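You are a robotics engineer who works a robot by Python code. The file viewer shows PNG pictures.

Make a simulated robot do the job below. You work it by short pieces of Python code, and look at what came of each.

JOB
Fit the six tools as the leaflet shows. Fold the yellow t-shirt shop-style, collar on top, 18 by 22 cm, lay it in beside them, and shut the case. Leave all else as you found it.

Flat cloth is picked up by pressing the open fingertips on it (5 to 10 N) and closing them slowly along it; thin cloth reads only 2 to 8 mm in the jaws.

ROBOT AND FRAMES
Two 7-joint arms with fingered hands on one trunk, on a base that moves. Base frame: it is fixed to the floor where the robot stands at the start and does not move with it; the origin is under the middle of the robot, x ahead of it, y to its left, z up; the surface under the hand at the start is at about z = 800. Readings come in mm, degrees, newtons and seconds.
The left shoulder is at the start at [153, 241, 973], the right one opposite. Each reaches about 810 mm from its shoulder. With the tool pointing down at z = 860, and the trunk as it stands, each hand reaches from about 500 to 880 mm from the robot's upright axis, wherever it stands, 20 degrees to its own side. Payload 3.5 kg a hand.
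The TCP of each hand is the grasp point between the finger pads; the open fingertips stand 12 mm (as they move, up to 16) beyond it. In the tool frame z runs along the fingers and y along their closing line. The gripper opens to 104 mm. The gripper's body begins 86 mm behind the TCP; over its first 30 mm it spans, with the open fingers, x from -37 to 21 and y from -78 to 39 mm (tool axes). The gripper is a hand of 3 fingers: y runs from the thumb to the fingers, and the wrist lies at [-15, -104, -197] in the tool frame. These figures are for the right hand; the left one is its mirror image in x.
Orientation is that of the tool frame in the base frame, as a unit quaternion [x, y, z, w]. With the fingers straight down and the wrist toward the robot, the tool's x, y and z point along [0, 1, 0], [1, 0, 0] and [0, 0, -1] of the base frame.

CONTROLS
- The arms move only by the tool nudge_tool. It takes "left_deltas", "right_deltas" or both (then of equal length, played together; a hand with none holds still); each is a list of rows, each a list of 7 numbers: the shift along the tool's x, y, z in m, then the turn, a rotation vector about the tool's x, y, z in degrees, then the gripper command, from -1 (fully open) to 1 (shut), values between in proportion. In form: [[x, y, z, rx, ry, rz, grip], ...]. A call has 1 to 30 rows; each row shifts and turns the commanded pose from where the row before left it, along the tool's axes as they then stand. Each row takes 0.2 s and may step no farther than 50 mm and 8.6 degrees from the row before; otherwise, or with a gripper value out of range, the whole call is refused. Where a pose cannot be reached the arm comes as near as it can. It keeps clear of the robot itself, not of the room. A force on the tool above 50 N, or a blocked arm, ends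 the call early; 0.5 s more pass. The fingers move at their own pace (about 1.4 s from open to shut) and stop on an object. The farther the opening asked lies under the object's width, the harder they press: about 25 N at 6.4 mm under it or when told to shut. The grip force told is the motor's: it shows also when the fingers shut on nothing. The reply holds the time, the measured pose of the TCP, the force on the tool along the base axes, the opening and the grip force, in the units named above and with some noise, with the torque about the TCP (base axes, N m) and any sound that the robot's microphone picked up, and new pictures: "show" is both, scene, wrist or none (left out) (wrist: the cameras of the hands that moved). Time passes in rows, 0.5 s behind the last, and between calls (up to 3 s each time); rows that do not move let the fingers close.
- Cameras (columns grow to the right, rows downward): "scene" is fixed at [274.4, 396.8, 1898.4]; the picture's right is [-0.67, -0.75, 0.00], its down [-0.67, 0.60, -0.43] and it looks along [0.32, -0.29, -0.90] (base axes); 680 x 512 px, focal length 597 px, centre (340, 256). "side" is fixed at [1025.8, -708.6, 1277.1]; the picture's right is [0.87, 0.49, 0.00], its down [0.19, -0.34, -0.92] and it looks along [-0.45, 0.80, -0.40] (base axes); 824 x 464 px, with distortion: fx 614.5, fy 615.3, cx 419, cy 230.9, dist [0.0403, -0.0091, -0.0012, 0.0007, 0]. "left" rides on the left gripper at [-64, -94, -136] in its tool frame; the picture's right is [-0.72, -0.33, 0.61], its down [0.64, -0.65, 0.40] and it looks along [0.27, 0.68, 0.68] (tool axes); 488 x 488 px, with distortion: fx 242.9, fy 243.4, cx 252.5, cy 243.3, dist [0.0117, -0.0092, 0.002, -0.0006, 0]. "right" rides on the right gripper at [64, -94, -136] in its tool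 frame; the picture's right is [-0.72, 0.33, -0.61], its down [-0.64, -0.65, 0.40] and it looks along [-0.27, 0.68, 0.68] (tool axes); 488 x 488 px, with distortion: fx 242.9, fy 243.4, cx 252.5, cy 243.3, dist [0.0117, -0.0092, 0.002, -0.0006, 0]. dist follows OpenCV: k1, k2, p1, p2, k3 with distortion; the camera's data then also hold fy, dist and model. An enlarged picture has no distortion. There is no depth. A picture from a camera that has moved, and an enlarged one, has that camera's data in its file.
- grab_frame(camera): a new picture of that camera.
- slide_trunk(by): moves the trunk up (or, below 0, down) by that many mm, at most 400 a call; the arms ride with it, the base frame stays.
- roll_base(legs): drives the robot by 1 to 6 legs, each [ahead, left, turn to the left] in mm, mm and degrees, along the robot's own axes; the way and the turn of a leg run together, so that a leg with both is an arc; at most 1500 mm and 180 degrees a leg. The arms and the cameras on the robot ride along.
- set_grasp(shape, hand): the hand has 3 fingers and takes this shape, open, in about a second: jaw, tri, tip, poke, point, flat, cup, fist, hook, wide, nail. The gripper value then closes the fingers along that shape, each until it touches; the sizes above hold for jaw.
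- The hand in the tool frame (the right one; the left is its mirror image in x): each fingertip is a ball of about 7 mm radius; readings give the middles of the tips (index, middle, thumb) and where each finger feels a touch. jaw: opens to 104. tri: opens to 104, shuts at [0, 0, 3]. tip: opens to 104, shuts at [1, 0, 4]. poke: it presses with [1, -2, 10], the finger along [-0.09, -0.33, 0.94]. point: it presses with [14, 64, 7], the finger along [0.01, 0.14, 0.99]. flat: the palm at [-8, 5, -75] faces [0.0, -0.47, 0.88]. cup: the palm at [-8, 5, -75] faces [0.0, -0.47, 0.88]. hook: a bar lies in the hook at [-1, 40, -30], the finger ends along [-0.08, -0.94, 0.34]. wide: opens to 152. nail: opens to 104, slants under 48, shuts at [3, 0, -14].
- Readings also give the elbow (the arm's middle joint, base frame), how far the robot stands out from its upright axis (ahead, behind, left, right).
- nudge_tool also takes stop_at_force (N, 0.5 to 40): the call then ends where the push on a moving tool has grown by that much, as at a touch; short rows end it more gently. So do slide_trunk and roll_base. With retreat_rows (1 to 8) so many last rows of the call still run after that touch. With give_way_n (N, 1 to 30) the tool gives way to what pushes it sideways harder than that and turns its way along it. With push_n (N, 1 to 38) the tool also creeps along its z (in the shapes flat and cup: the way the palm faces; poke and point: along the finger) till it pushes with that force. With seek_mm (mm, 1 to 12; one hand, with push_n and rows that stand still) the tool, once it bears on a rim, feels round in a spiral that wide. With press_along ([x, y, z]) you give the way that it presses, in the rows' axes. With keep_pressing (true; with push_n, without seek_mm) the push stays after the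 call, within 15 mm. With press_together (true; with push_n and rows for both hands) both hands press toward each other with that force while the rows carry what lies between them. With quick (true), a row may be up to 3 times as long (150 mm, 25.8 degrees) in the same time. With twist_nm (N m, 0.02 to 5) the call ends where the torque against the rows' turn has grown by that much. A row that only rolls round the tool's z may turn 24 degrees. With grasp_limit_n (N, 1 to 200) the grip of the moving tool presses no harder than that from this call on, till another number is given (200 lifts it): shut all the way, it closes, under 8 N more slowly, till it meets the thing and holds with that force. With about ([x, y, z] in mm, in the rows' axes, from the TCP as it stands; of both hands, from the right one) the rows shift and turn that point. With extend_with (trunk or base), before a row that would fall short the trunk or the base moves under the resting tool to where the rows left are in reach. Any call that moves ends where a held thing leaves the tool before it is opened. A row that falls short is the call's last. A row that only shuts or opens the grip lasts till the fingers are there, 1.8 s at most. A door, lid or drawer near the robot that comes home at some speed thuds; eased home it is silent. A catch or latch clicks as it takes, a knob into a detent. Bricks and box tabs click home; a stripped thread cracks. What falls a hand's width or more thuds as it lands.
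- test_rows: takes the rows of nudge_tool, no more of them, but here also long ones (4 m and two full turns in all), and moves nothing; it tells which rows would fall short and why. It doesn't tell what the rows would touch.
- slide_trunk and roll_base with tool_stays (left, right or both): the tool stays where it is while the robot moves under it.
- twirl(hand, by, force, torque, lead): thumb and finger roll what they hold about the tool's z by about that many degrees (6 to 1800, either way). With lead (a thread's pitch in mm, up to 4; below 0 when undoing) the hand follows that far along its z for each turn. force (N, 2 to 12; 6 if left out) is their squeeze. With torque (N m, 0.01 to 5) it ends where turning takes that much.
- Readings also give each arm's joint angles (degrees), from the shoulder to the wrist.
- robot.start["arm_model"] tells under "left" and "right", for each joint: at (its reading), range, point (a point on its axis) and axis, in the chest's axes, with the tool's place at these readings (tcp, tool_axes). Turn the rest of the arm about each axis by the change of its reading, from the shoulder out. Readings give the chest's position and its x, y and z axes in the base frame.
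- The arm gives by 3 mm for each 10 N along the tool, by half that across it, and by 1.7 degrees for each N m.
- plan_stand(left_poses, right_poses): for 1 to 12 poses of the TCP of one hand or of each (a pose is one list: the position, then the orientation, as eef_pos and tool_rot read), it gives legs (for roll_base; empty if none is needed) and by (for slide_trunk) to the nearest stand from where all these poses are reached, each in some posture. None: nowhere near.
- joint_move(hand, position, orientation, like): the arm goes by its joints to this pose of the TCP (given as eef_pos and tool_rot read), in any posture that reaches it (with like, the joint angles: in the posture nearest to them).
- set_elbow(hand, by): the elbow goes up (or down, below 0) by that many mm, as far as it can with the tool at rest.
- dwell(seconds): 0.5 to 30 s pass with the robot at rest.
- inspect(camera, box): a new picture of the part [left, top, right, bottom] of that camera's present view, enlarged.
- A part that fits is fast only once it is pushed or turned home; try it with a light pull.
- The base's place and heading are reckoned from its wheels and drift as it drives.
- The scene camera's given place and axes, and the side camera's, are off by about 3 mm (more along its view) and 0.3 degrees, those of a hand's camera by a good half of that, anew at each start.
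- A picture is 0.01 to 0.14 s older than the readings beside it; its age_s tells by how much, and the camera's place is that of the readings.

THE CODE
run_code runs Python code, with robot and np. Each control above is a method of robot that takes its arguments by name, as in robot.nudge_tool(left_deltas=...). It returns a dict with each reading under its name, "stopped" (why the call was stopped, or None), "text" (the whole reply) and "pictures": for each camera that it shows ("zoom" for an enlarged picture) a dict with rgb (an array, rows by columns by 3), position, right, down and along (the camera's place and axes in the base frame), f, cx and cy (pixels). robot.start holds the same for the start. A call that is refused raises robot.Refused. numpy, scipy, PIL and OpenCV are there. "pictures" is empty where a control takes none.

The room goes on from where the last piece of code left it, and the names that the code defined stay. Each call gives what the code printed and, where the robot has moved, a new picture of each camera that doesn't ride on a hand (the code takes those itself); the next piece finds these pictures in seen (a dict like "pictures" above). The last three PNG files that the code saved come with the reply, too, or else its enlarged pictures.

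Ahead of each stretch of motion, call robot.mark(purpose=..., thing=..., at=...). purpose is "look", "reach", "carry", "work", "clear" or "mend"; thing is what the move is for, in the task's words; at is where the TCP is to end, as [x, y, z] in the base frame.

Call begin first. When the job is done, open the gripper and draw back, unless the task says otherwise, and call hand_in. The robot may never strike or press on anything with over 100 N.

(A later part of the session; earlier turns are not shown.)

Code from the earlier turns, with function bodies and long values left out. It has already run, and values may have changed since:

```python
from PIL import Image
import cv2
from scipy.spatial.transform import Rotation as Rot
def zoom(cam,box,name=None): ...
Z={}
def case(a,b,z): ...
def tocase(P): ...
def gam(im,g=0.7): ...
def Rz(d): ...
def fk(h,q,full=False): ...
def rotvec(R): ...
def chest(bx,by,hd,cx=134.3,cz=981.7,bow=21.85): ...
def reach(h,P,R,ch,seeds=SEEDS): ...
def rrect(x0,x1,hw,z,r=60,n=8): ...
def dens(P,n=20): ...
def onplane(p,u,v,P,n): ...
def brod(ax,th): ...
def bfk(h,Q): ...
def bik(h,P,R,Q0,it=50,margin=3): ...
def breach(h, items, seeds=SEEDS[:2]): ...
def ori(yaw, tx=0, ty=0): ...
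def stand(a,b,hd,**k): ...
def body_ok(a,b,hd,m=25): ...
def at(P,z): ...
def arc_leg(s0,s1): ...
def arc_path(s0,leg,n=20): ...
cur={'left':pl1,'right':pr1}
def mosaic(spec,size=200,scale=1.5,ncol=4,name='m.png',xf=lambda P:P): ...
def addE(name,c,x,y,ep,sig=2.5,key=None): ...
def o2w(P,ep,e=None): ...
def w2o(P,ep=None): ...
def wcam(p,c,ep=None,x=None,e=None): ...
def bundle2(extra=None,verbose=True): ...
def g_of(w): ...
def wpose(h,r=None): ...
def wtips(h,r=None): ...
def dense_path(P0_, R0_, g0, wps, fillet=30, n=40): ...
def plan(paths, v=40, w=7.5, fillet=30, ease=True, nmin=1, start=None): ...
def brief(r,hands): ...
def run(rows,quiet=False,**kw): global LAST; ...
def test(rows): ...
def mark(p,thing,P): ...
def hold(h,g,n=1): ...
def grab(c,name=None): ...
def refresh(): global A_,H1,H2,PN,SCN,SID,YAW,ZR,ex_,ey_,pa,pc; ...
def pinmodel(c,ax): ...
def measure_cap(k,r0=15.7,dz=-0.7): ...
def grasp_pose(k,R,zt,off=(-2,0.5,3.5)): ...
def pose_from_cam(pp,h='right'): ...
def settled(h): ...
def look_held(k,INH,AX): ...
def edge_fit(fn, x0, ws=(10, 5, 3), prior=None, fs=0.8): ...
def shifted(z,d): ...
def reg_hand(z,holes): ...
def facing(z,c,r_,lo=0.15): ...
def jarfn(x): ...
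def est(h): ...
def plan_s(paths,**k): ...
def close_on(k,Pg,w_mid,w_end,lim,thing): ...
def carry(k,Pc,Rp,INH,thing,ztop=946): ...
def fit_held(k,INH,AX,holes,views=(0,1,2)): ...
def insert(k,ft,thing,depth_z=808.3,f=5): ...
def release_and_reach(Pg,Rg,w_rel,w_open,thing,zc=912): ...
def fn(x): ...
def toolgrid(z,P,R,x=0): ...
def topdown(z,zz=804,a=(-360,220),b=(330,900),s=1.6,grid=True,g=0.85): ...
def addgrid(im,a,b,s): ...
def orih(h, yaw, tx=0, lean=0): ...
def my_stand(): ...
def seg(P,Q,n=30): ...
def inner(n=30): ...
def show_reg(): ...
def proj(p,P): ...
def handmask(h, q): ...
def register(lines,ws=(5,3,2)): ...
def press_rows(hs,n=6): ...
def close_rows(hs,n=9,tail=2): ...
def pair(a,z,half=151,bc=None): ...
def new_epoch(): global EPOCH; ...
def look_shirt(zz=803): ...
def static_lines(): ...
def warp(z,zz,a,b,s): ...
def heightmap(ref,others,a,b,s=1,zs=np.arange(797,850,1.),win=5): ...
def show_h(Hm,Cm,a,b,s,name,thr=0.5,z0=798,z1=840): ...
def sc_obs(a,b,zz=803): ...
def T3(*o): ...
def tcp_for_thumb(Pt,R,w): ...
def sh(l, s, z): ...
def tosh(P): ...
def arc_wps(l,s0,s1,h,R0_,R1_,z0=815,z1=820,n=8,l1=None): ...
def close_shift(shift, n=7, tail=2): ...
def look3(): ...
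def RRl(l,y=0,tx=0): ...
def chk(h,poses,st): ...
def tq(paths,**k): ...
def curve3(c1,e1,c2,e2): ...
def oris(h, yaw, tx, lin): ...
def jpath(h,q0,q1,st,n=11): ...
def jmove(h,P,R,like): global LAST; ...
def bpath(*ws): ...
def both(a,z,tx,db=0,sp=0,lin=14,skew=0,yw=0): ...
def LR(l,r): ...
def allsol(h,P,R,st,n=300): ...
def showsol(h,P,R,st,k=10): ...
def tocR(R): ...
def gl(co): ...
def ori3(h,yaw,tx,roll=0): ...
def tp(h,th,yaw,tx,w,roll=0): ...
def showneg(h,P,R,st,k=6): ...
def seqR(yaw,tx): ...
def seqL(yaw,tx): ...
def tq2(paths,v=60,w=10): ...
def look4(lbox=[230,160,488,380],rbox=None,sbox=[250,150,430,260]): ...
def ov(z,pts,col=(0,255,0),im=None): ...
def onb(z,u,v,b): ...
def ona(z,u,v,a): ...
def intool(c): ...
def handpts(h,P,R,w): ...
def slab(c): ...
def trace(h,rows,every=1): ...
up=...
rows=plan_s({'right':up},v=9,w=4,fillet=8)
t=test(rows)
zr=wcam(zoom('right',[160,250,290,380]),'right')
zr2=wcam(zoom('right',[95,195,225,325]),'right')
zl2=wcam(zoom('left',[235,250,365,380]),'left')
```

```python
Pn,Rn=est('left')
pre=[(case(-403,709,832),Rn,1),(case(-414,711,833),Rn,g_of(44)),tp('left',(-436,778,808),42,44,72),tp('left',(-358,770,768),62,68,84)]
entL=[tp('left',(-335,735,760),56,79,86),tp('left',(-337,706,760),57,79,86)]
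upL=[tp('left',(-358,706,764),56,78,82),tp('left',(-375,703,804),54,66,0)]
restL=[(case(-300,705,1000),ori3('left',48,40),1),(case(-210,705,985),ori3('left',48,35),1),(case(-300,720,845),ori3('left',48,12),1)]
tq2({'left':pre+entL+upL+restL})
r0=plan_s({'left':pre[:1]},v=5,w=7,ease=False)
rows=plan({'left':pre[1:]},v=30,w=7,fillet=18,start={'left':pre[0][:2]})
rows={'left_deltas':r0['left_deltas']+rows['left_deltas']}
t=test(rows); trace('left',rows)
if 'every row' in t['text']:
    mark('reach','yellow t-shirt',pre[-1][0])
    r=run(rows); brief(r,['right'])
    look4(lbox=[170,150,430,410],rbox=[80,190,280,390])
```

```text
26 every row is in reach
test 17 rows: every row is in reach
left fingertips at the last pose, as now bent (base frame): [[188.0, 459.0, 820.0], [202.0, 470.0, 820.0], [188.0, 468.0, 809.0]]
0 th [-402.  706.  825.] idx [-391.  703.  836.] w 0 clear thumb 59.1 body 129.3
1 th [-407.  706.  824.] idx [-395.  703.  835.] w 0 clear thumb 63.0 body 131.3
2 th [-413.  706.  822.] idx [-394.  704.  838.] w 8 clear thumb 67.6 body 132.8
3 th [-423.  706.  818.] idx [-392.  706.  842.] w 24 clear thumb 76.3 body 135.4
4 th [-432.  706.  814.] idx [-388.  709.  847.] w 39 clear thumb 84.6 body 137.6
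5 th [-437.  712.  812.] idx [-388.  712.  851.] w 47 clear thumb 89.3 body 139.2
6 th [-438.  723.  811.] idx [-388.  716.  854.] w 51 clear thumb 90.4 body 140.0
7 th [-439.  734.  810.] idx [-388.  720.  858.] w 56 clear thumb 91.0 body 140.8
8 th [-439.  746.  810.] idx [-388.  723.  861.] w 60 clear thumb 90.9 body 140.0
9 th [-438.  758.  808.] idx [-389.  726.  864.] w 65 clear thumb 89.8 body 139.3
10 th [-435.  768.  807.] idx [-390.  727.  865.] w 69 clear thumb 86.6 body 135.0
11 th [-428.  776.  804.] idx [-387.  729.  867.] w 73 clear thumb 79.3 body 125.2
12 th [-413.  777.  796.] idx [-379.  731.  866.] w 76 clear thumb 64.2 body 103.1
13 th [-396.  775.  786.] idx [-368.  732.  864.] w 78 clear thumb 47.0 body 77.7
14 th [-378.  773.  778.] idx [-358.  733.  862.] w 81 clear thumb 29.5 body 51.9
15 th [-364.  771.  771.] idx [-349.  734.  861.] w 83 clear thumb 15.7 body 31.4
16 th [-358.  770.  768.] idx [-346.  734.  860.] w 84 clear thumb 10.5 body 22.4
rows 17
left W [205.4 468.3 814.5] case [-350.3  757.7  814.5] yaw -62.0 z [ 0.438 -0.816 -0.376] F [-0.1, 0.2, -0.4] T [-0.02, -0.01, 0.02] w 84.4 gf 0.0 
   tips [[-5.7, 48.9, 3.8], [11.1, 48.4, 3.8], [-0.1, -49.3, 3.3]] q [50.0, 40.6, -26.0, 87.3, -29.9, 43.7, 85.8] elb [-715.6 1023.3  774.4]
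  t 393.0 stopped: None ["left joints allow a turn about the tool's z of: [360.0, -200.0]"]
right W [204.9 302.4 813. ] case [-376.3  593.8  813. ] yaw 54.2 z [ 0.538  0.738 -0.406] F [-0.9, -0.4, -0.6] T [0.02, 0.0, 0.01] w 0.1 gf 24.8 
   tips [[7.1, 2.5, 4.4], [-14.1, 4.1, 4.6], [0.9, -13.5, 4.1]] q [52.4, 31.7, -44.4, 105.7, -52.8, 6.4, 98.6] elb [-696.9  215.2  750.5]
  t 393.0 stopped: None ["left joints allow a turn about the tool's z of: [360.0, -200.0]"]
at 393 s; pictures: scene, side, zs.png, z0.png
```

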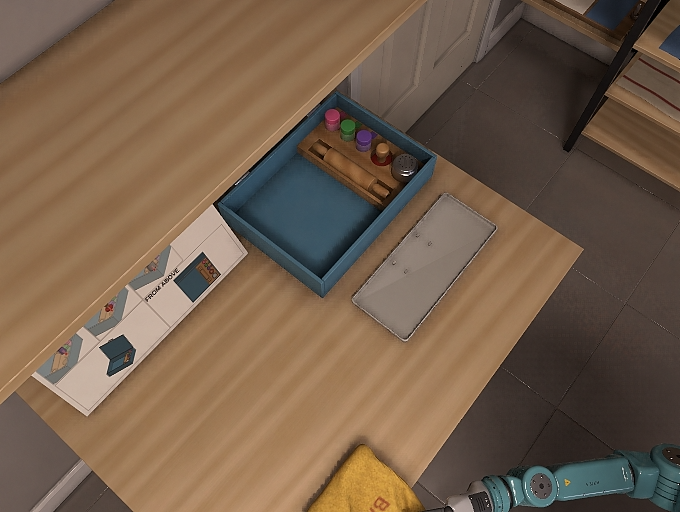

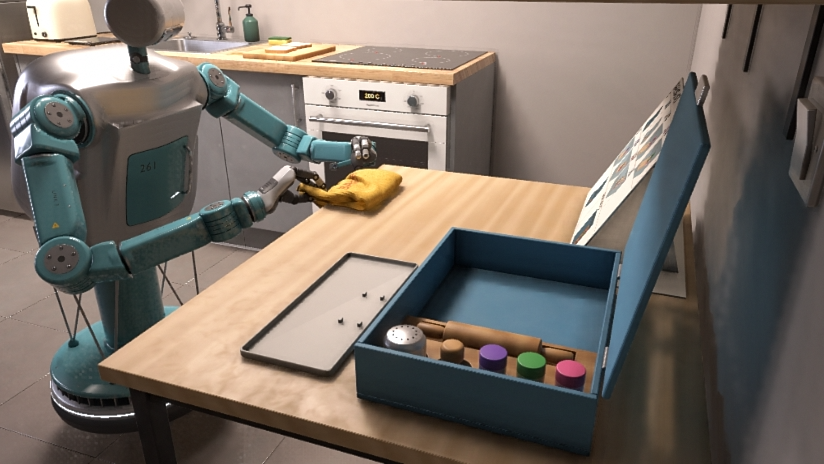

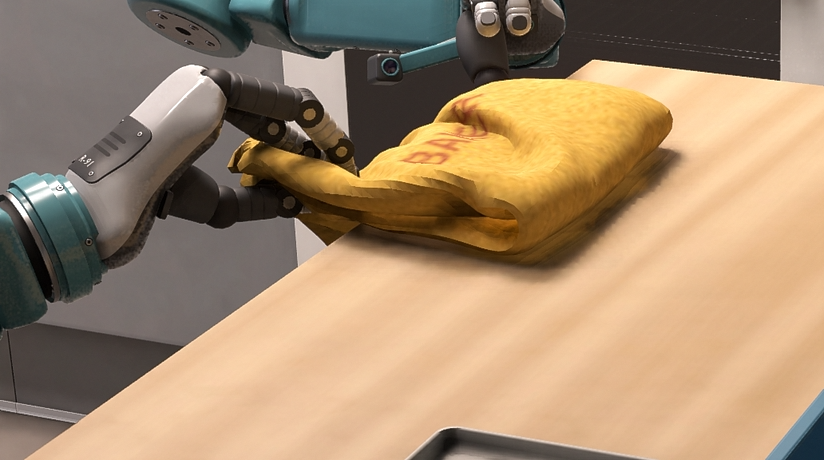

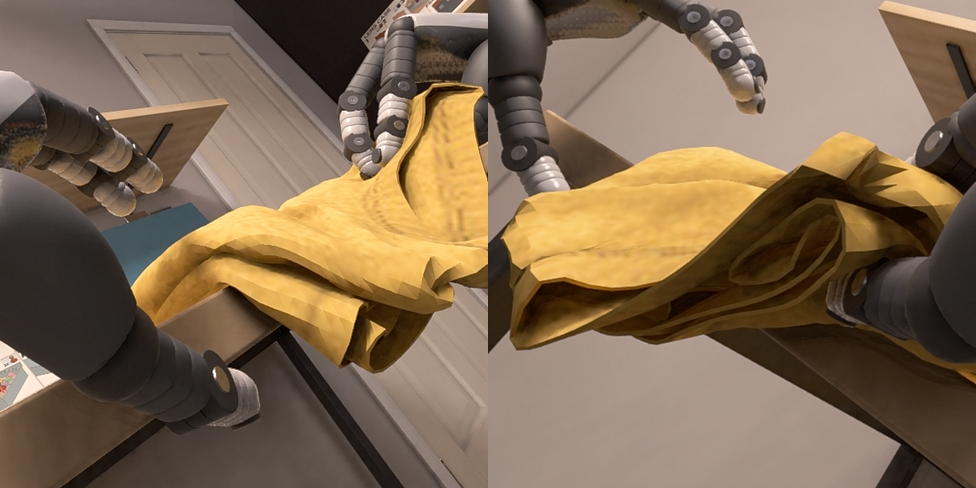

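```python
zl=wcam(zoom('left',[250,230,450,430]),'left')
pth=[(-345,b,762) for b in range(700,770,10)]
im=ov(zl,pth,im=ov(zl,[(-342,b,800.5) for b in range(600,860,20)]+[(-342,b,775) for b in range(600,860,20)],(0,0,255)))
Image.fromarray(im).save('a1.png')
L1=Z['l']
print('edge',ona(L1,229,286,-342),ona(L1,283,324,-342))
bb=ona(L1,229,286,-342)[1]
for u,v in [(283,324),(315,348),(340,367),(375,372),(362,303),(440,305),(425,262)]: print((u,v),onb(L1,u,v,bb-2),onb(L1,u,v,bb-8))
print(tocase(L1['position']))
```

```text
edge [-342.   728.4  798.9] [-342.   715.3  774.5]
(283, 324) [-352.3  726.4  774.8] [-346.8  720.4  774.7]
(315, 348) [-358.2  726.4  761.8] [-352.9  720.4  761.1]
(340, 367) [-362.4  726.4  752.5] [-357.2  720.4  751.4]
(375, 372) [-373.4  726.4  746.4] [-368.7  720.4  745. ]
(362, 303) [-387.   726.4  766.4] [-382.9  720.4  765.9]
(440, 305) [-407.8  726.4  755. ] [-404.6  720.4  754. ]
(425, 262) [-413.5  726.4  766.9] [-410.5  720.4  766.4]
[-484.4  868.7  778. ]
at 393 s; pictures: a1.png
```

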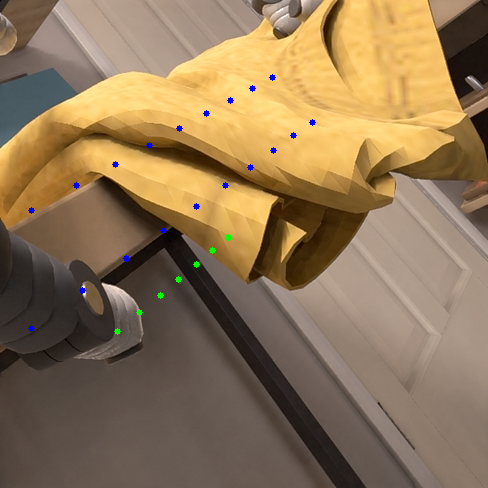

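```python
entL=[tp('left',(-348,752,763),59,76,86),tp('left',(-338,732,761.5),57,79,86),tp('left',(-338,705,761.5),57,79,86)]
rows=plan_s({'left':entL},v=12,w=5,fillet=8); t=test(rows); trace('left',rows)
if 'every row' in t['text']:
    mark('reach','yellow t-shirt',entL[-1][0])
    r=run(rows,stop_at_force=6)
    print([tocase(p) for p in wtips('left')])
    look4(lbox=[170,170,410,410],rbox=[80,190,280,390])
```

```text
test 7 rows: every row is in reach
left fingertips at the last pose, as now bent (base frame): [[218.0, 400.0, 860.0], [231.0, 412.0, 860.0], [209.0, 419.0, 763.0]]
0 th [-355.  765.  765.] idx [-344.  733.  859.] w 85 clear thumb 9.1 body 21.0
1 th [-349.  754.  763.] idx [-341.  729.  861.] w 86 clear thumb 6.5 body 18.1
2 th [-343.  742.  762.] idx [-337.  721.  861.] w 86 clear thumb 5.4 body 14.0
3 th [-339.  730.  762.] idx [-333.  711.  861.] w 86 clear thumb 4.5 body 11.5
4 th [-338.  718.  762.] idx [-332.  699.  861.] w 86 clear thumb 4.3 body 10.9
5 th [-338.  709.  762.] idx [-332.  690.  861.] w 86 clear thumb 4.3 body 10.9
6 th [-338.  705.  762.] idx [-332.  686.  861.] w 86 clear thumb 4.3 body 10.9
rows 7
left W [229.5 412.9 813. ] case [-335.   699.2  813. ] yaw -56.0 z [ 0.531 -0.826 -0.19 ] F [-0.1, 0.3, 1.1] T [0.0, -0.01, 0.0] w 85.8 gf 0.1 
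   tips [[-5.8, 50.1, 4.0], [11.1, 49.7, 3.9], [-0.6, -50.8, 3.4]] q [46.7, 25.6, -22.7, 84.2, -28.1, 41.1, 72.5] elb [-706.8  956.5  728.4]
  t 395.9 stopped: None ["left joints allow a turn about the tool's z of: [240.0, -210.0]"]
[array([-332.4,  684.8,  861.4]), array([-318.3,  694.1,  861. ]), array([-339.1,  704. ,  762.4])]
at 396 s; pictures: scene, side, zs.png, z0.png
```

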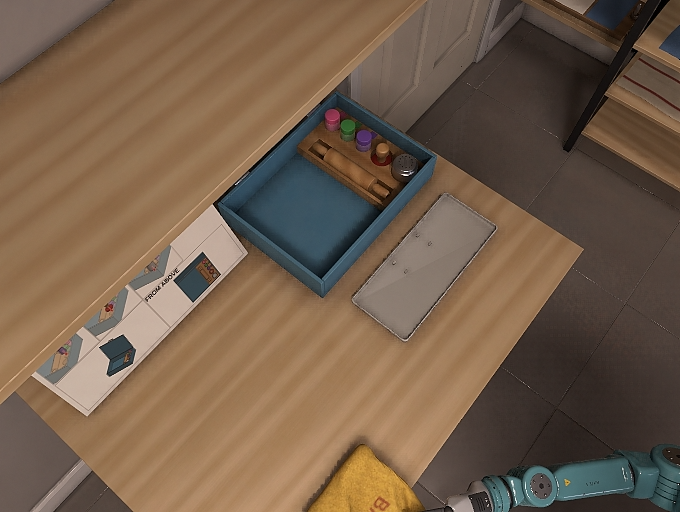

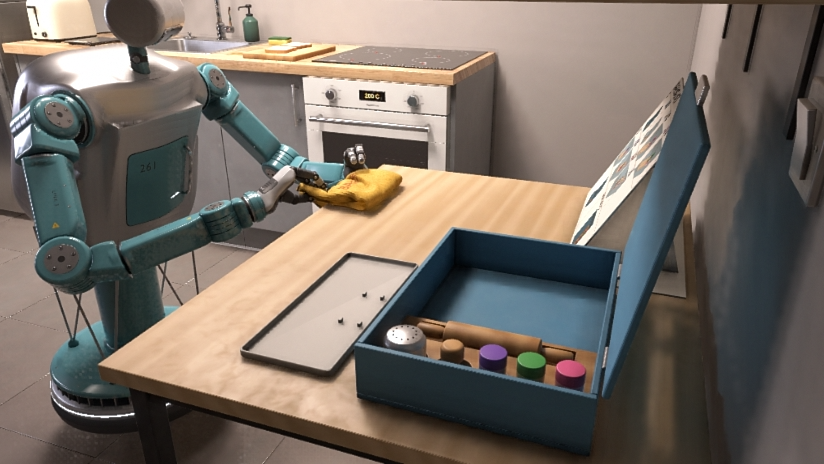

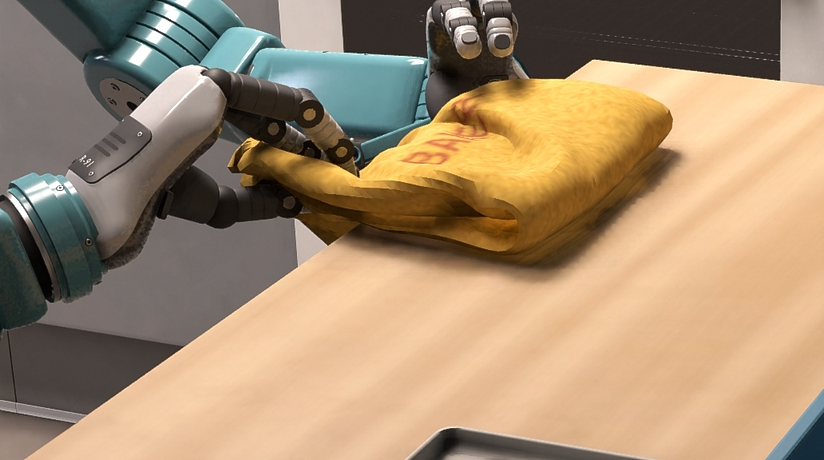

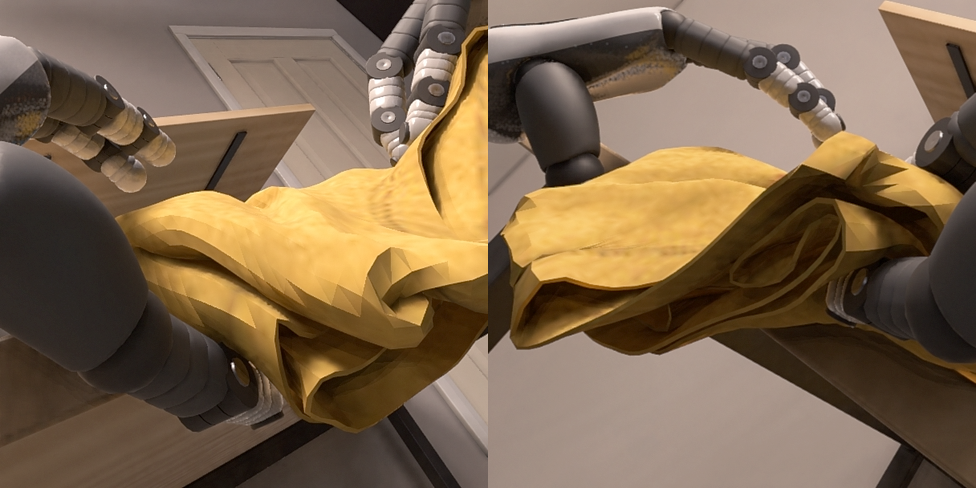

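```python
upL=[tp('left',(-356,705,766),56,78,82),tp('left',(-368,705,780),55,73,62),tp('left',(-371,704,797),54,68,26),tp('left',(-371,704,804),54,66,0)]
rows=plan_s({'left':upL},v=9,w=4,fillet=8)
rows['left_deltas']+=[[0,0,0,0,0,0,1.]]*3
t=test(rows); trace('left',rows,2)
if 'every row' in t['text']:
    mark('reach','yellow t-shirt',upL[-1][0])
    r=run(rows); brief(r,['right'])
    print([tocase(p) for p in wtips('left')],[tocase(p) for p in wtips('right')])
    look4(lbox=[170,170,410,410],rbox=[80,170,320,410])
```

```text
test 12 rows: every row is in reach
left fingertips at the last pose, as now bent (base frame): [[190.0, 392.0, 857.0], [202.0, 404.0, 857.0], [165.0, 426.0, 765.0]]
0 th [-343.  704.  763.] idx [-337.  685.  861.] w 85 clear thumb 4.7 body 16.0
2 th [-360.  705.  771.] idx [-353.  684.  858.] w 75 clear thumb 11.9 body 35.6
4 th [-370.  705.  788.] idx [-363.  685.  845.] w 46 clear thumb 20.9 body 49.5
6 th [-371.  704.  800.] idx [-369.  691.  829.] w 17 clear thumb 22.4 body 54.9
8 th [-371.  704.  804.] idx [-372.  696.  818.] w 0 clear thumb 22.6 body 56.4
10 th [-371.  704.  804.] idx [-372.  696.  818.] w 0 clear thumb 22.6 body 56.4
rows 12
left W [193.3 412.4 814.2] case [-370.8  704.3  814.2] yaw -53.9 z [ 0.538 -0.74  -0.405] F [-0.4, -0.2, 0.8] T [0.03, -0.01, -0.01] w 0.0 gf 15.6 
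   tips [[-7.1, 4.0, 4.9], [11.3, 4.2, 4.8], [0.7, -17.5, 4.2]] q [45.5, 42.1, -31.8, 104.3, -32.4, 20.2, 84.7] elb [-735.3 1030.   769.2]
  t 398.8 stopped: None ['left_mean force: [-0.02, -0.22, 0.15]', 'right_mean force: [0.02, -0.06, 0.22]', "left joints allow a turn about the tool's z of: [250.0, -180.0]"]
right W [205.  302.3 812.9] case [-376.2  593.7  812.9] yaw 54.2 z [ 0.538  0.738 -0.406] F [-0.2, 0.0, 0.6] T [-0.04, -0.03, 0.03] w 0.1 gf 25.4 
   tips [[7.5, 3.9, 4.1], [-14.1, 4.1, 4.6], [0.5, -12.3, 4.2]] q [52.4, 31.7, -44.4, 105.7, -52.8, 6.4, 98.6] elb [-694.6  216.2  750.2]
  t 398.8 stopped: None ['left_mean force: [-0.02, -0.22, 0.15]', 'right_mean force: [0.02, -0.06, 0.22]', "left joints allow a turn about the tool's z of: [250.0, -180.0]"]
[array([-373. ,  695.2,  815.8]), array([-358.1,  706. ,  816.1]), array([-372.2,  707.3,  796.5])] [array([-379.1,  602.4,  814.7]), array([-361.3,  590.2,  814.8]), array([-377.2,  593.1,  799.9])]
at 401 s; pictures: scene, side, zs.png, z0.png
```

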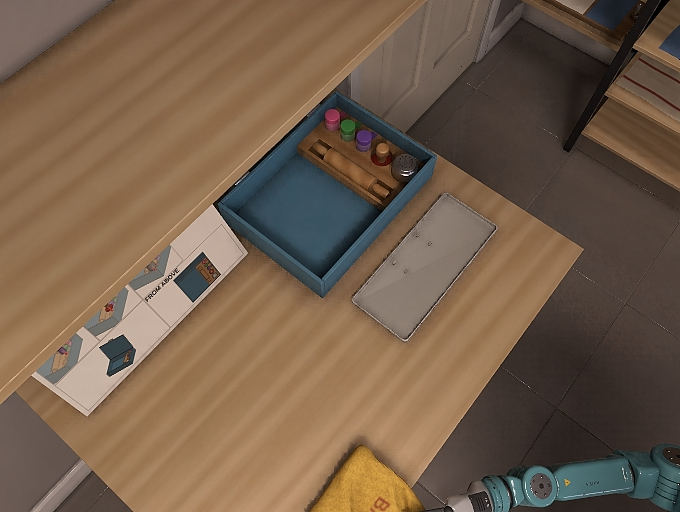

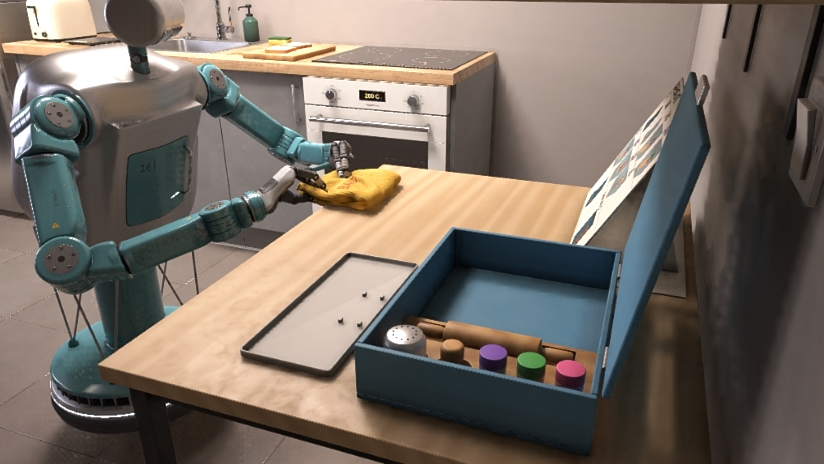

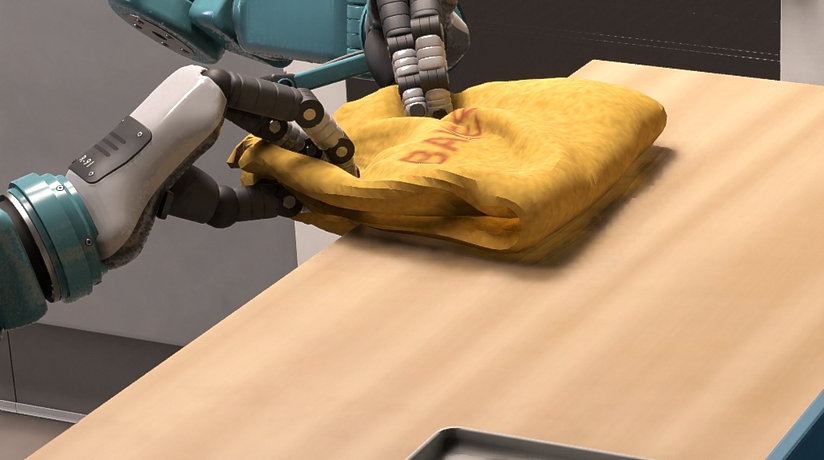

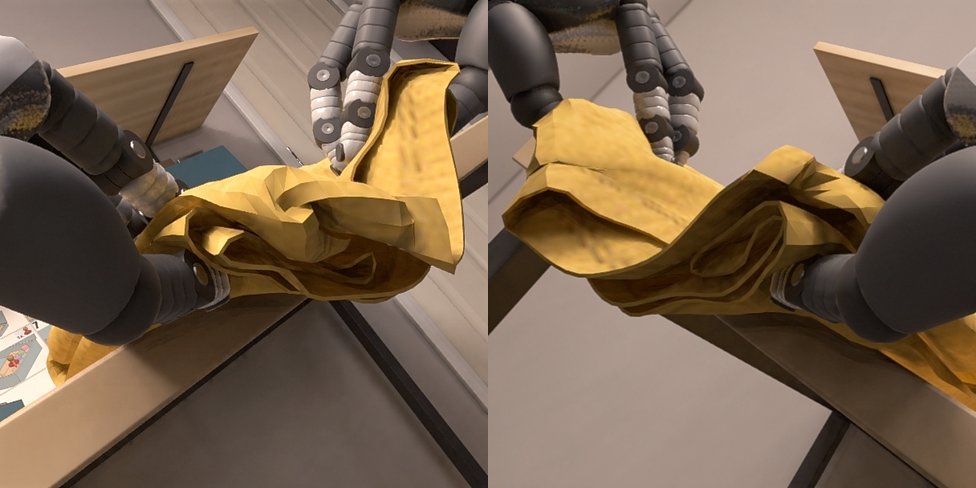

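```python
Z['sc']=wcam(zoom('scene',[280,410,440,512]),'scene'); Image.fromarray(topdown(Z['sc'],818,a=(-380,-180),b=(480,760),s=3)).save('a1.png')
print('collar back',T3((Z['l'],455,272),(Z['r'],14,215)),'R collar',T3((Z['l'],455,64),(Z['r'],288,148)))
def handsph(h,P,R,w):
    s=1 if h=='right' else -1; f=w/84
    L_=[((0,-(11+w/2),4),7.2),((0,-20-31*f,-13),9),((0,-27-23*f,-30),10),((0,-34-14*f,-46),12),((0,-39,-70),16)]
    for x,x2 in((7,9),(-13,-17)):
        L_+=[((x*s,4+w/2,4),7.2),((x*s,18+36*f,-11),8.5),((x*s,38+22*f,-33),9.5),((x2*s,38+6*f,-60),10),((x2*s,32,-82),11)]
    L_+=[((x*s,y,z),10) for x in(-27,11) for y,z in((28,-88),(0,-88),(-25,-100),(-50,-110),(-66,-120))]
    L_+=[((-15*s,-66,-147),42),((-15*s,-104,-197),45),((64*s,-94,-136),22)]
    return np.array([tocase(P+R@np.array(p)) for p,_ in L_]),np.array([r for _,r in L_])
BOX=[((0,0,800),(8,369,874)),((0,361,800),(269,369,874)),((0,0,800),(269,8,874)),((261,0,800),(272,369,876)),((8,8,800),(261,144,833)),((40,85,800),(235,140,851)),((10,15,800),(255,80,869))]
def boxd(c):
    D=[]
    for lo,hi in BOX:
        d=np.maximum(np.array(lo)-c,c-np.array(hi)); D.append(np.where((d>0).any(1),np.linalg.norm(np.maximum(d,0),axis=1),d.max(1)))
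    return np.min(D,0)
def minz(h,a,b,R,w,m=4):
    for z in range(815,900):
        c,rad=handsph(h,case(a,b,z),R,w)
        if (boxd(c)-rad).min()>m: return z
Rg=est('left')[1]
for yaw,tx,lin in [(54,40,0),(54,25,0),(45,30,0),(45,20,0),(35,35,0),(35,25,0),(35,30,10),(25,35,10),(25,30,20),(30,40,10),(20,40,20)]:
    R=oris('left',-yaw,tx,lin); 
    # spin: what is left of the turn once the closing lines are brought together
    ax=np.cross(Rg[:,1],R[:,1]); sw=Rot.from_rotvec(ax/np.linalg.norm(ax)*np.arccos(Rg[:,1]@R[:,1])).as_matrix()
    spin=np.degrees(rotvec((sw@Rg).T@R))[1]
    print(yaw,tx,lin,'y',tocR(R)[:,1].round(2),'spin %.0f'%spin,'minz L',minz('left',100,313,R,0),minz('left',100,313,R,26),'R',minz('right',95,203,oris('right',yaw,tx,lin),26))
```

```text
collar back (array([-426. ,  671.8,  760.9]), [0.4, 0.4]) R collar (array([-430.6,  586.7,  816.2]), [2.8, 2.8])
54 40 0 y [ 0.45 -0.62  0.64] spin 0 minz L 877 882 R 848
54 25 0 y [ 0.53 -0.73  0.42] spin 0 minz L 861 868 R 822
45 30 0 y [ 0.61 -0.61  0.5 ] spin 7 minz L 863 867 R 826
45 20 0 y [ 0.66 -0.66  0.34] spin 7 minz L 850 856 R 815
35 35 0 y [ 0.67 -0.47  0.57] spin 15 minz L 858 865 R 837
35 25 0 y [ 0.74 -0.52  0.42] spin 15 minz L 844 844 R 815
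35 30 10 y [ 0.76 -0.43  0.49] spin 8 minz L 858 864 R 830
25 35 10 y [ 0.78 -0.26  0.56] spin 17 minz L 856 856 R 838
25 30 20 y [ 0.86 -0.21  0.47] spin 9 minz L 855 855 R 837
30 40 10 y [ 0.72 -0.29  0.63] spin 14 minz L 865 865 R 851
20 40 20 y [ 0.8  -0.06  0.6 ] spin 16 minz L 863 863 R 850
at 405 s; pictures: a1.png
```

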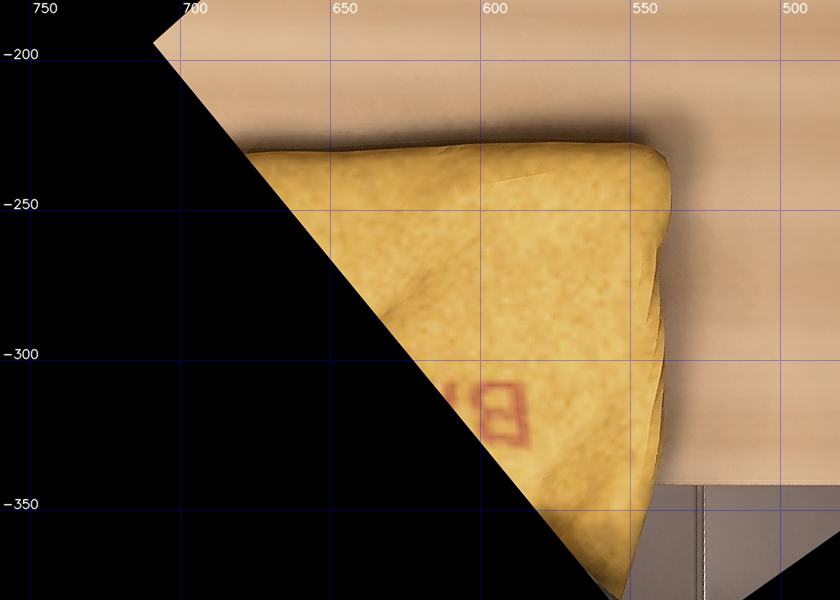

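```python
def two(a,cb,z,yaw,tx,g=1,da=9,sp=110.5):
    return {'right':(case(a,cb-sp/2,z),ori3('right',yaw,tx),g),'left':(case(a+da,cb+sp/2,z),ori3('left',yaw,tx),g)}
def tw(*ws): return {h:[w[h] for w in ws] for h in('right','left')}
lift=[two(-364,649,860,52,62,da=7),two(-312,648,935,50,56),two(-264,640,995,48,50),two(-247,619,1062,48,50)]
da_,db_=-407.6,362.4
lay=[two(185+da_,257+db_,985,45,45),two(140+da_,257+db_,915,39,35),two(100+da_,257+db_,847,33,26)]
tq2(tw(*lift)); tq2(tw(*(lift+lay)))
print(body_ok(-595,238,0))
```

```text
5 every row is in reach
9 every row is in reach
51.0
at 407 s; pictures: scene, side
```

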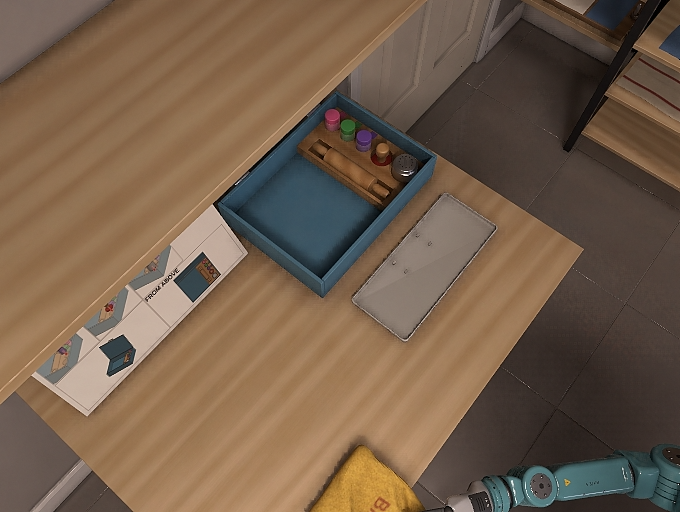

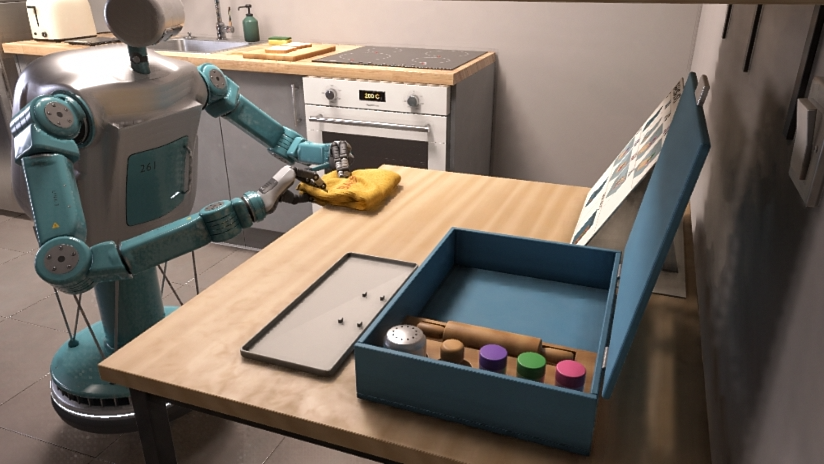

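```python
rows=plan_s(tw(*(lift+lay)),v=20,w=4,fillet=30); t0=test(rows)
rows=plan_s(tw(*lift),v=20,w=4,fillet=40); t=test(rows)
if 'every row' in t['text']:
    mark('carry','yellow t-shirt',lift[-1]['right'][0])
    r=run(rows)
    look4(lbox=[150,150,450,450],rbox=[50,150,350,450],sbox=[270,0,560,200])
```

```text
test 27 rows: every row is in reach
left fingertips at the last pose, as now bent (base frame): [[256.0, 387.0, 843.0], [261.0, 399.0, 843.0], [244.0, 398.0, 837.0]]
right fingertips at the last pose, as now bent (base frame): [[262.0, 293.0, 846.0], [275.0, 279.0, 845.0], [255.0, 279.0, 839.0]]
test 16 rows: every row is in reach
left fingertips at the last pose, as now bent (base frame): [[314.0, 396.0, 1061.0], [322.0, 406.0, 1061.0], [308.0, 407.0, 1049.0]]
right fingertips at the last pose, as now bent (base frame): [[319.0, 302.0, 1063.0], [336.0, 292.0, 1063.0], [318.0, 291.0, 1051.0]]
rows 16
right W [ 336.8  291.2 1063. ] case [-247.6  562.5 1063. ] yaw 48.1 z [ 0.517  0.566 -0.642] F [-0.2, 0.9, -0.6] T [0.01, -0.02, 0.02] w 0.1 gf 25.6 
   tips [[6.8, 2.5, 3.8], [-12.2, 4.2, 4.1], [1.2, -13.1, 4.5]] q [142.8, 30.9, -113.4, 78.4, 5.7, 6.4, 110.6] elb [-606.   223.6 1099.3]
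left W [ 329.1  403.2 1061.4] case [-238.   674.3 1061.4] yaw -48.3 z [ 0.514 -0.569 -0.642] F [0.0, 0.2, -0.7] T [-0.02, 0.03, -0.05] w 0.0 gf 25.0 
   tips [[-6.9, 4.0, 3.6], [5.1, 3.8, 4.7], [-1.8, -13.8, 4.1]] q [135.0, 36.5, -101.6, 75.3, -26.6, 14.1, 133.8] elb [-606.5  997.2 1066.9]
  t 410.9 stopped: None ["left joints allow a turn about the tool's z of: [50.0, -40.0]", "right joints allow a turn about the tool's z of: [140.0, -50.0]"]
at 412 s; pictures: scene, side, zs.png, z0.png
```

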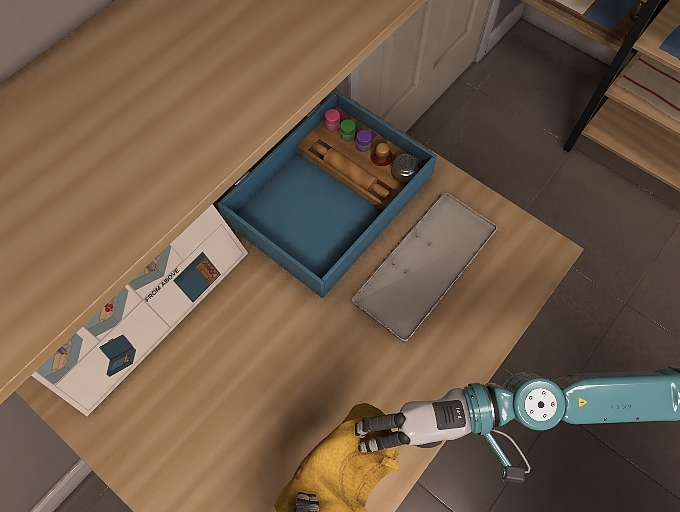

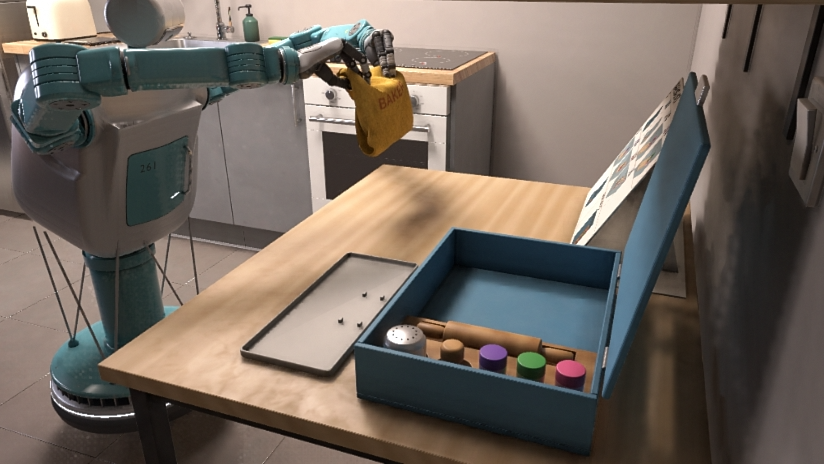

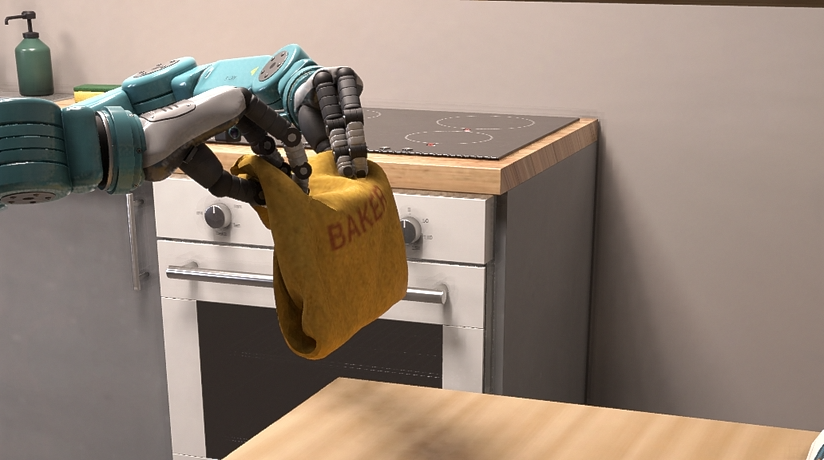

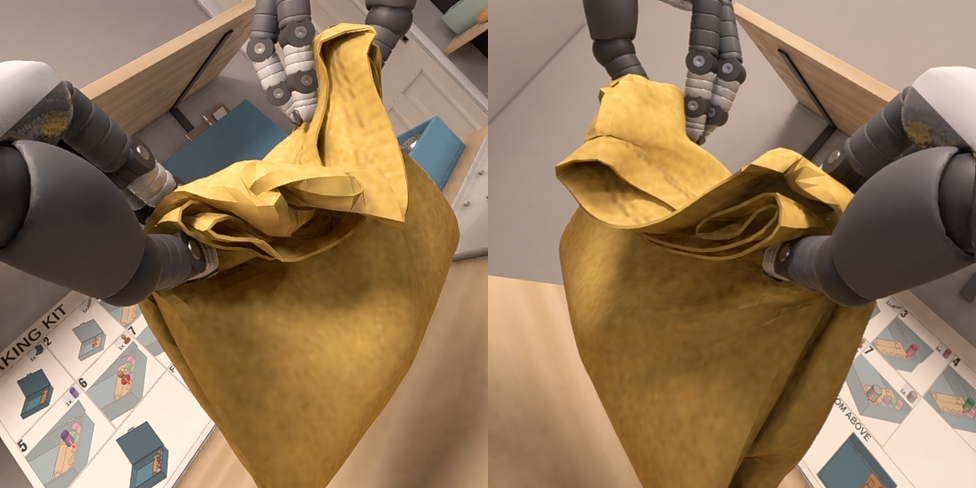

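```python
zsc=wcam(zoom('scene',[260,385,430,512],'a1.png'),'scene')
zs=wcam(zoom('side',[300,50,480,170],'a2.png'),'side')
print('bottom R',onb(Z['s'],313,358,510),onb(Z['s'],313,358,525),'bottom L',onb(Z['s'],405,297,700))
print('R bottom corner',T3((Z['s'],308,352),(wcam(seen['scene'],'scene'),363,407)))
print('L edge',T3((Z['l'],200,400),(Z['r'],77,330)))
layp=tw(*lay); rows=plan_s(layp,v=16,w=4,fillet=30); t=test(rows)
```

```text
bottom R [-207.1  510.   934. ] [-214.1  525.   929.1] bottom L [-198.2  700.   941.3]
R bottom corner (array([-207.6,  507.3,  939.9]), [2.4, 2.4])
L edge (array([-186. ,  683.8,  946.6]), [42.8, 42.8])
test 17 rows: every row is in reach
left fingertips at the last pose, as now bent (base frame): [[255.0, 386.0, 844.0], [261.0, 398.0, 844.0], [243.0, 397.0, 837.0]]
right fingertips at the last pose, as now bent (base frame): [[260.0, 293.0, 845.0], [274.0, 279.0, 846.0], [254.0, 279.0, 838.0]]
at 412 s; pictures: scene, side, a1.png, a2.png
```

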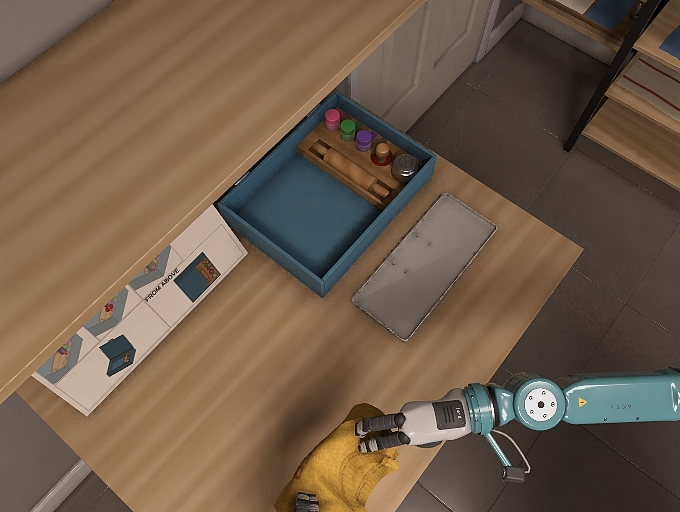

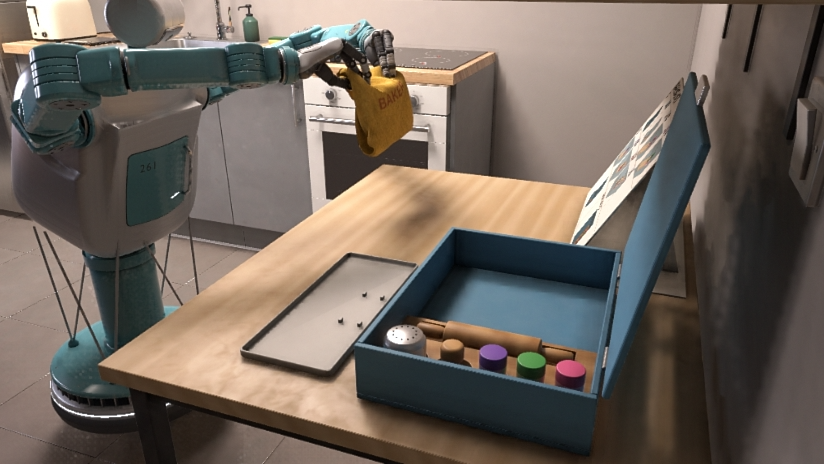

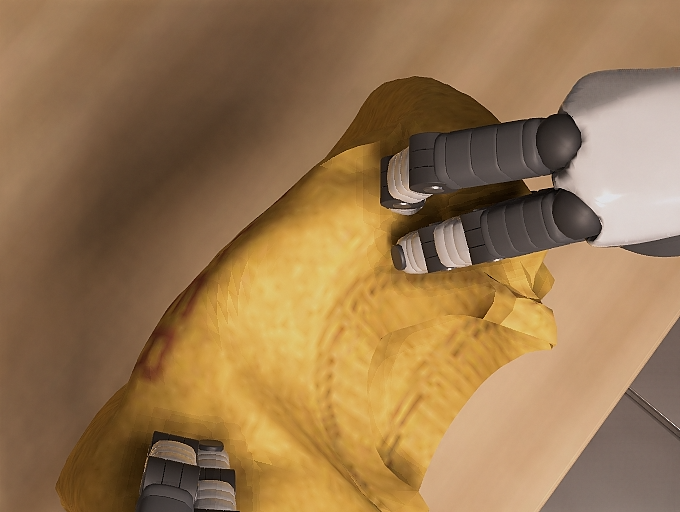

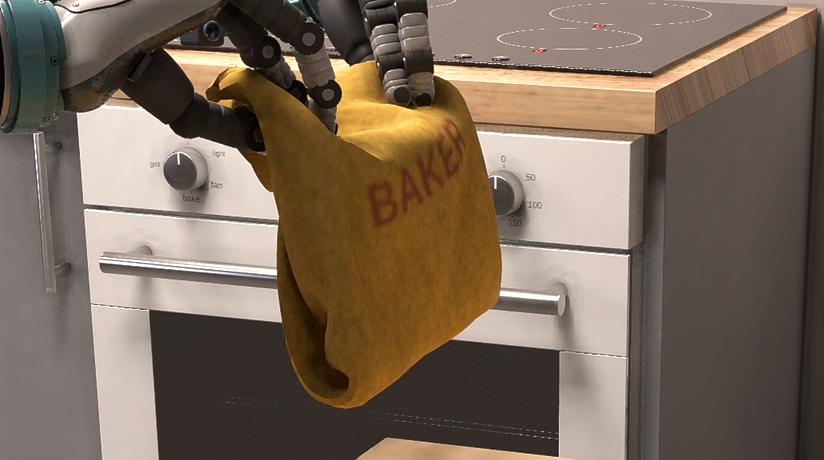

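```python
s0=my_stand(); s1=(-595,242,0); leg=arc_leg(s0,s1); print(leg,body_ok(*s1))
mark('carry','yellow t-shirt',case(160,204,1063))
r=robot.roll_base(legs=[leg]); LAST=r; new_epoch(); brief(r,['right','left']); print(my_stand())
grab('left');grab('right')
Image.fromarray(np.hstack([cur['left']['rgb'],cur['right']['rgb']])).save('z0.png')
```

```text
[407.7424493062775, -358.23795241542, 0.04555231124268566] 51.0
right W [ 7.8690e+02 -1.0000e-01  1.0638e+03] case [ 152.3  205.5 1063.8] yaw 48.4 z [ 0.514  0.568 -0.643] F [0.7, -0.2, 0.6] T [-0.02, 0.05, -0.01] w 0.1 gf 24.9 
   tips [[6.8, 2.5, 3.8], [-12.2, 4.2, 4.1], [0.4, -12.7, 3.6]] q [142.8, 30.9, -113.4, 78.4, 5.6, 6.4, 110.6] elb [-205.  -133.2 1100.3]
left W [ 779.3  112.9 1062.4] case [ 162.2  318.3 1062.4] yaw -48.3 z [ 0.517 -0.568 -0.641] F [0.1, -0.8, -0.5] T [-0.03, 0.02, 0.0] w 0.0 gf 24.6 
   tips [[-7.5, 2.9, 4.2], [5.1, 3.8, 4.7], [-1.8, -13.8, 4.1]] q [135.0, 36.6, -101.6, 75.4, -26.6, 14.0, 133.8] elb [-206.6  634.  1064.5]
  t 415.6 stopped: None []
(np.float64(-602.7), np.float64(235.9), np.float64(0.25444768875731505))
at 417 s; pictures: scene, side, z0.png
```

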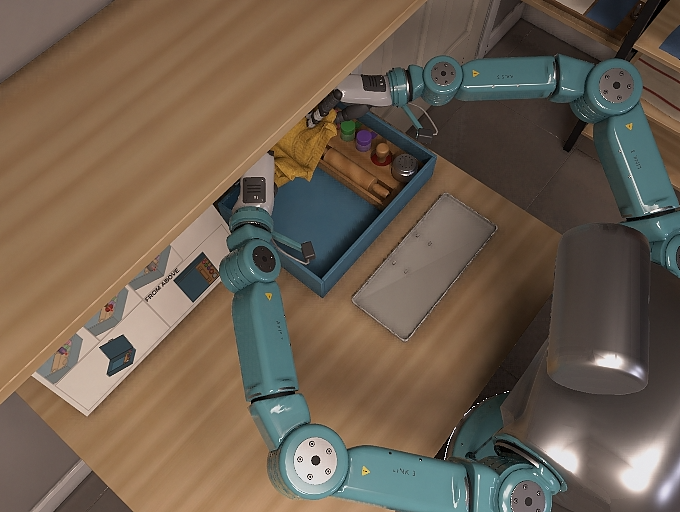

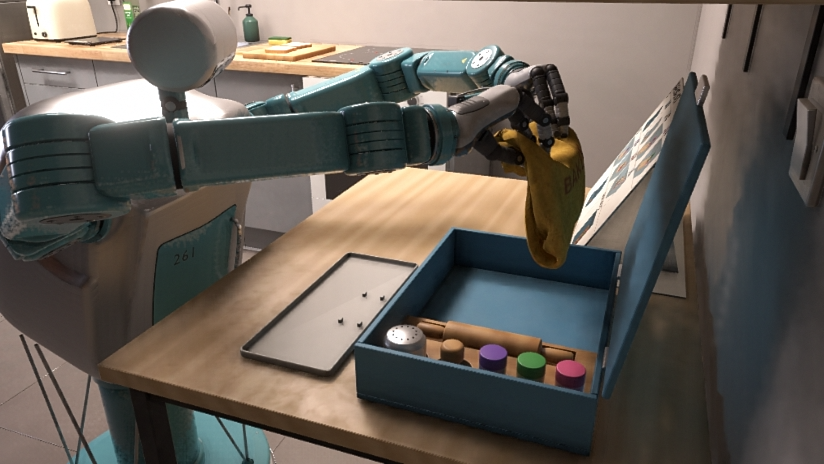

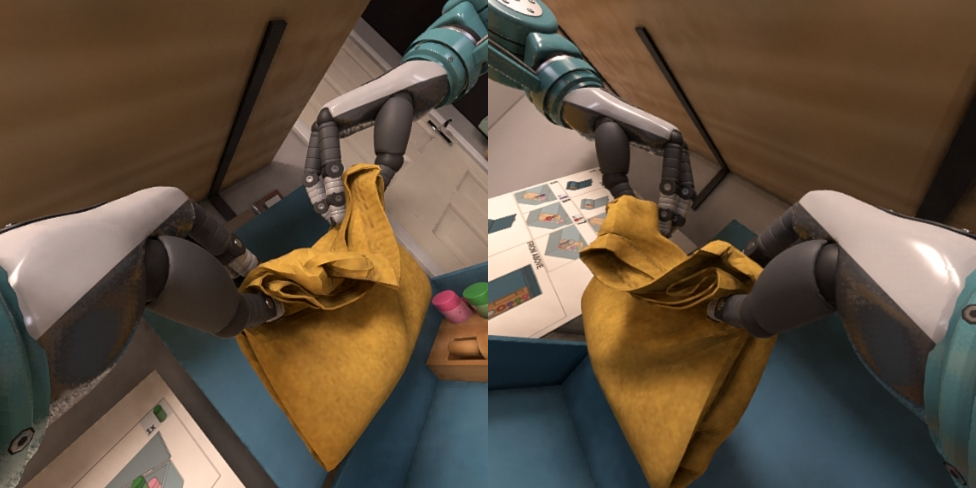

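```python
def caselines():
    return [seg(case(20,361,873.7),case(255,361,873.7)),seg(case(20,369,873.7),case(255,369,873.7)),seg(case(261,10,873.7),case(261,360,873.7)),seg(case(20,8,873.7),case(260,8,873.7)),
            seg(case(10,144,833),case(258,144,833)),seg(case(10,144,807),case(258,144,807)),seg(case(10,361,807),case(258,361,807)),seg(case(261,146,807),case(261,360,807)),seg(case(181,400,801.5),case(181.5,805,801.5))]
def showc():
    ims=[]
    for h in['left','right']:
        q=wcam(cur[h],h); im=cv2.resize(gam(q['rgb'],0.6),None,fx=2,fy=2,interpolation=cv2.INTER_CUBIC)
        for Ln in caselines():
            uv=proj(q,Ln)*2+0.5
            for u,v in uv[::2]:
                if 0<=u<976 and 0<=v<976: cv2.circle(im,(int(round(u)),int(round(v))),1,(0,255,0),-1)
        Image.fromarray(im).save(f'c_{h}.png')
showc()
zs=wcam(zoom('side',[440,40,680,290]),'side')
im=np.ascontiguousarray(gam(zs['rgb'],0.7))
for h in['left','right']:
    for p in wtips(h):
        u,v=np.ravel(proj(zs,p))[:2]; cv2.circle(im,(int(u),int(v)),2,(0,255,0),-1)
Image.fromarray(im).save('a1.png')
```

```text
at 420 s; pictures: c_left.png, c_right.png, a1.png
```

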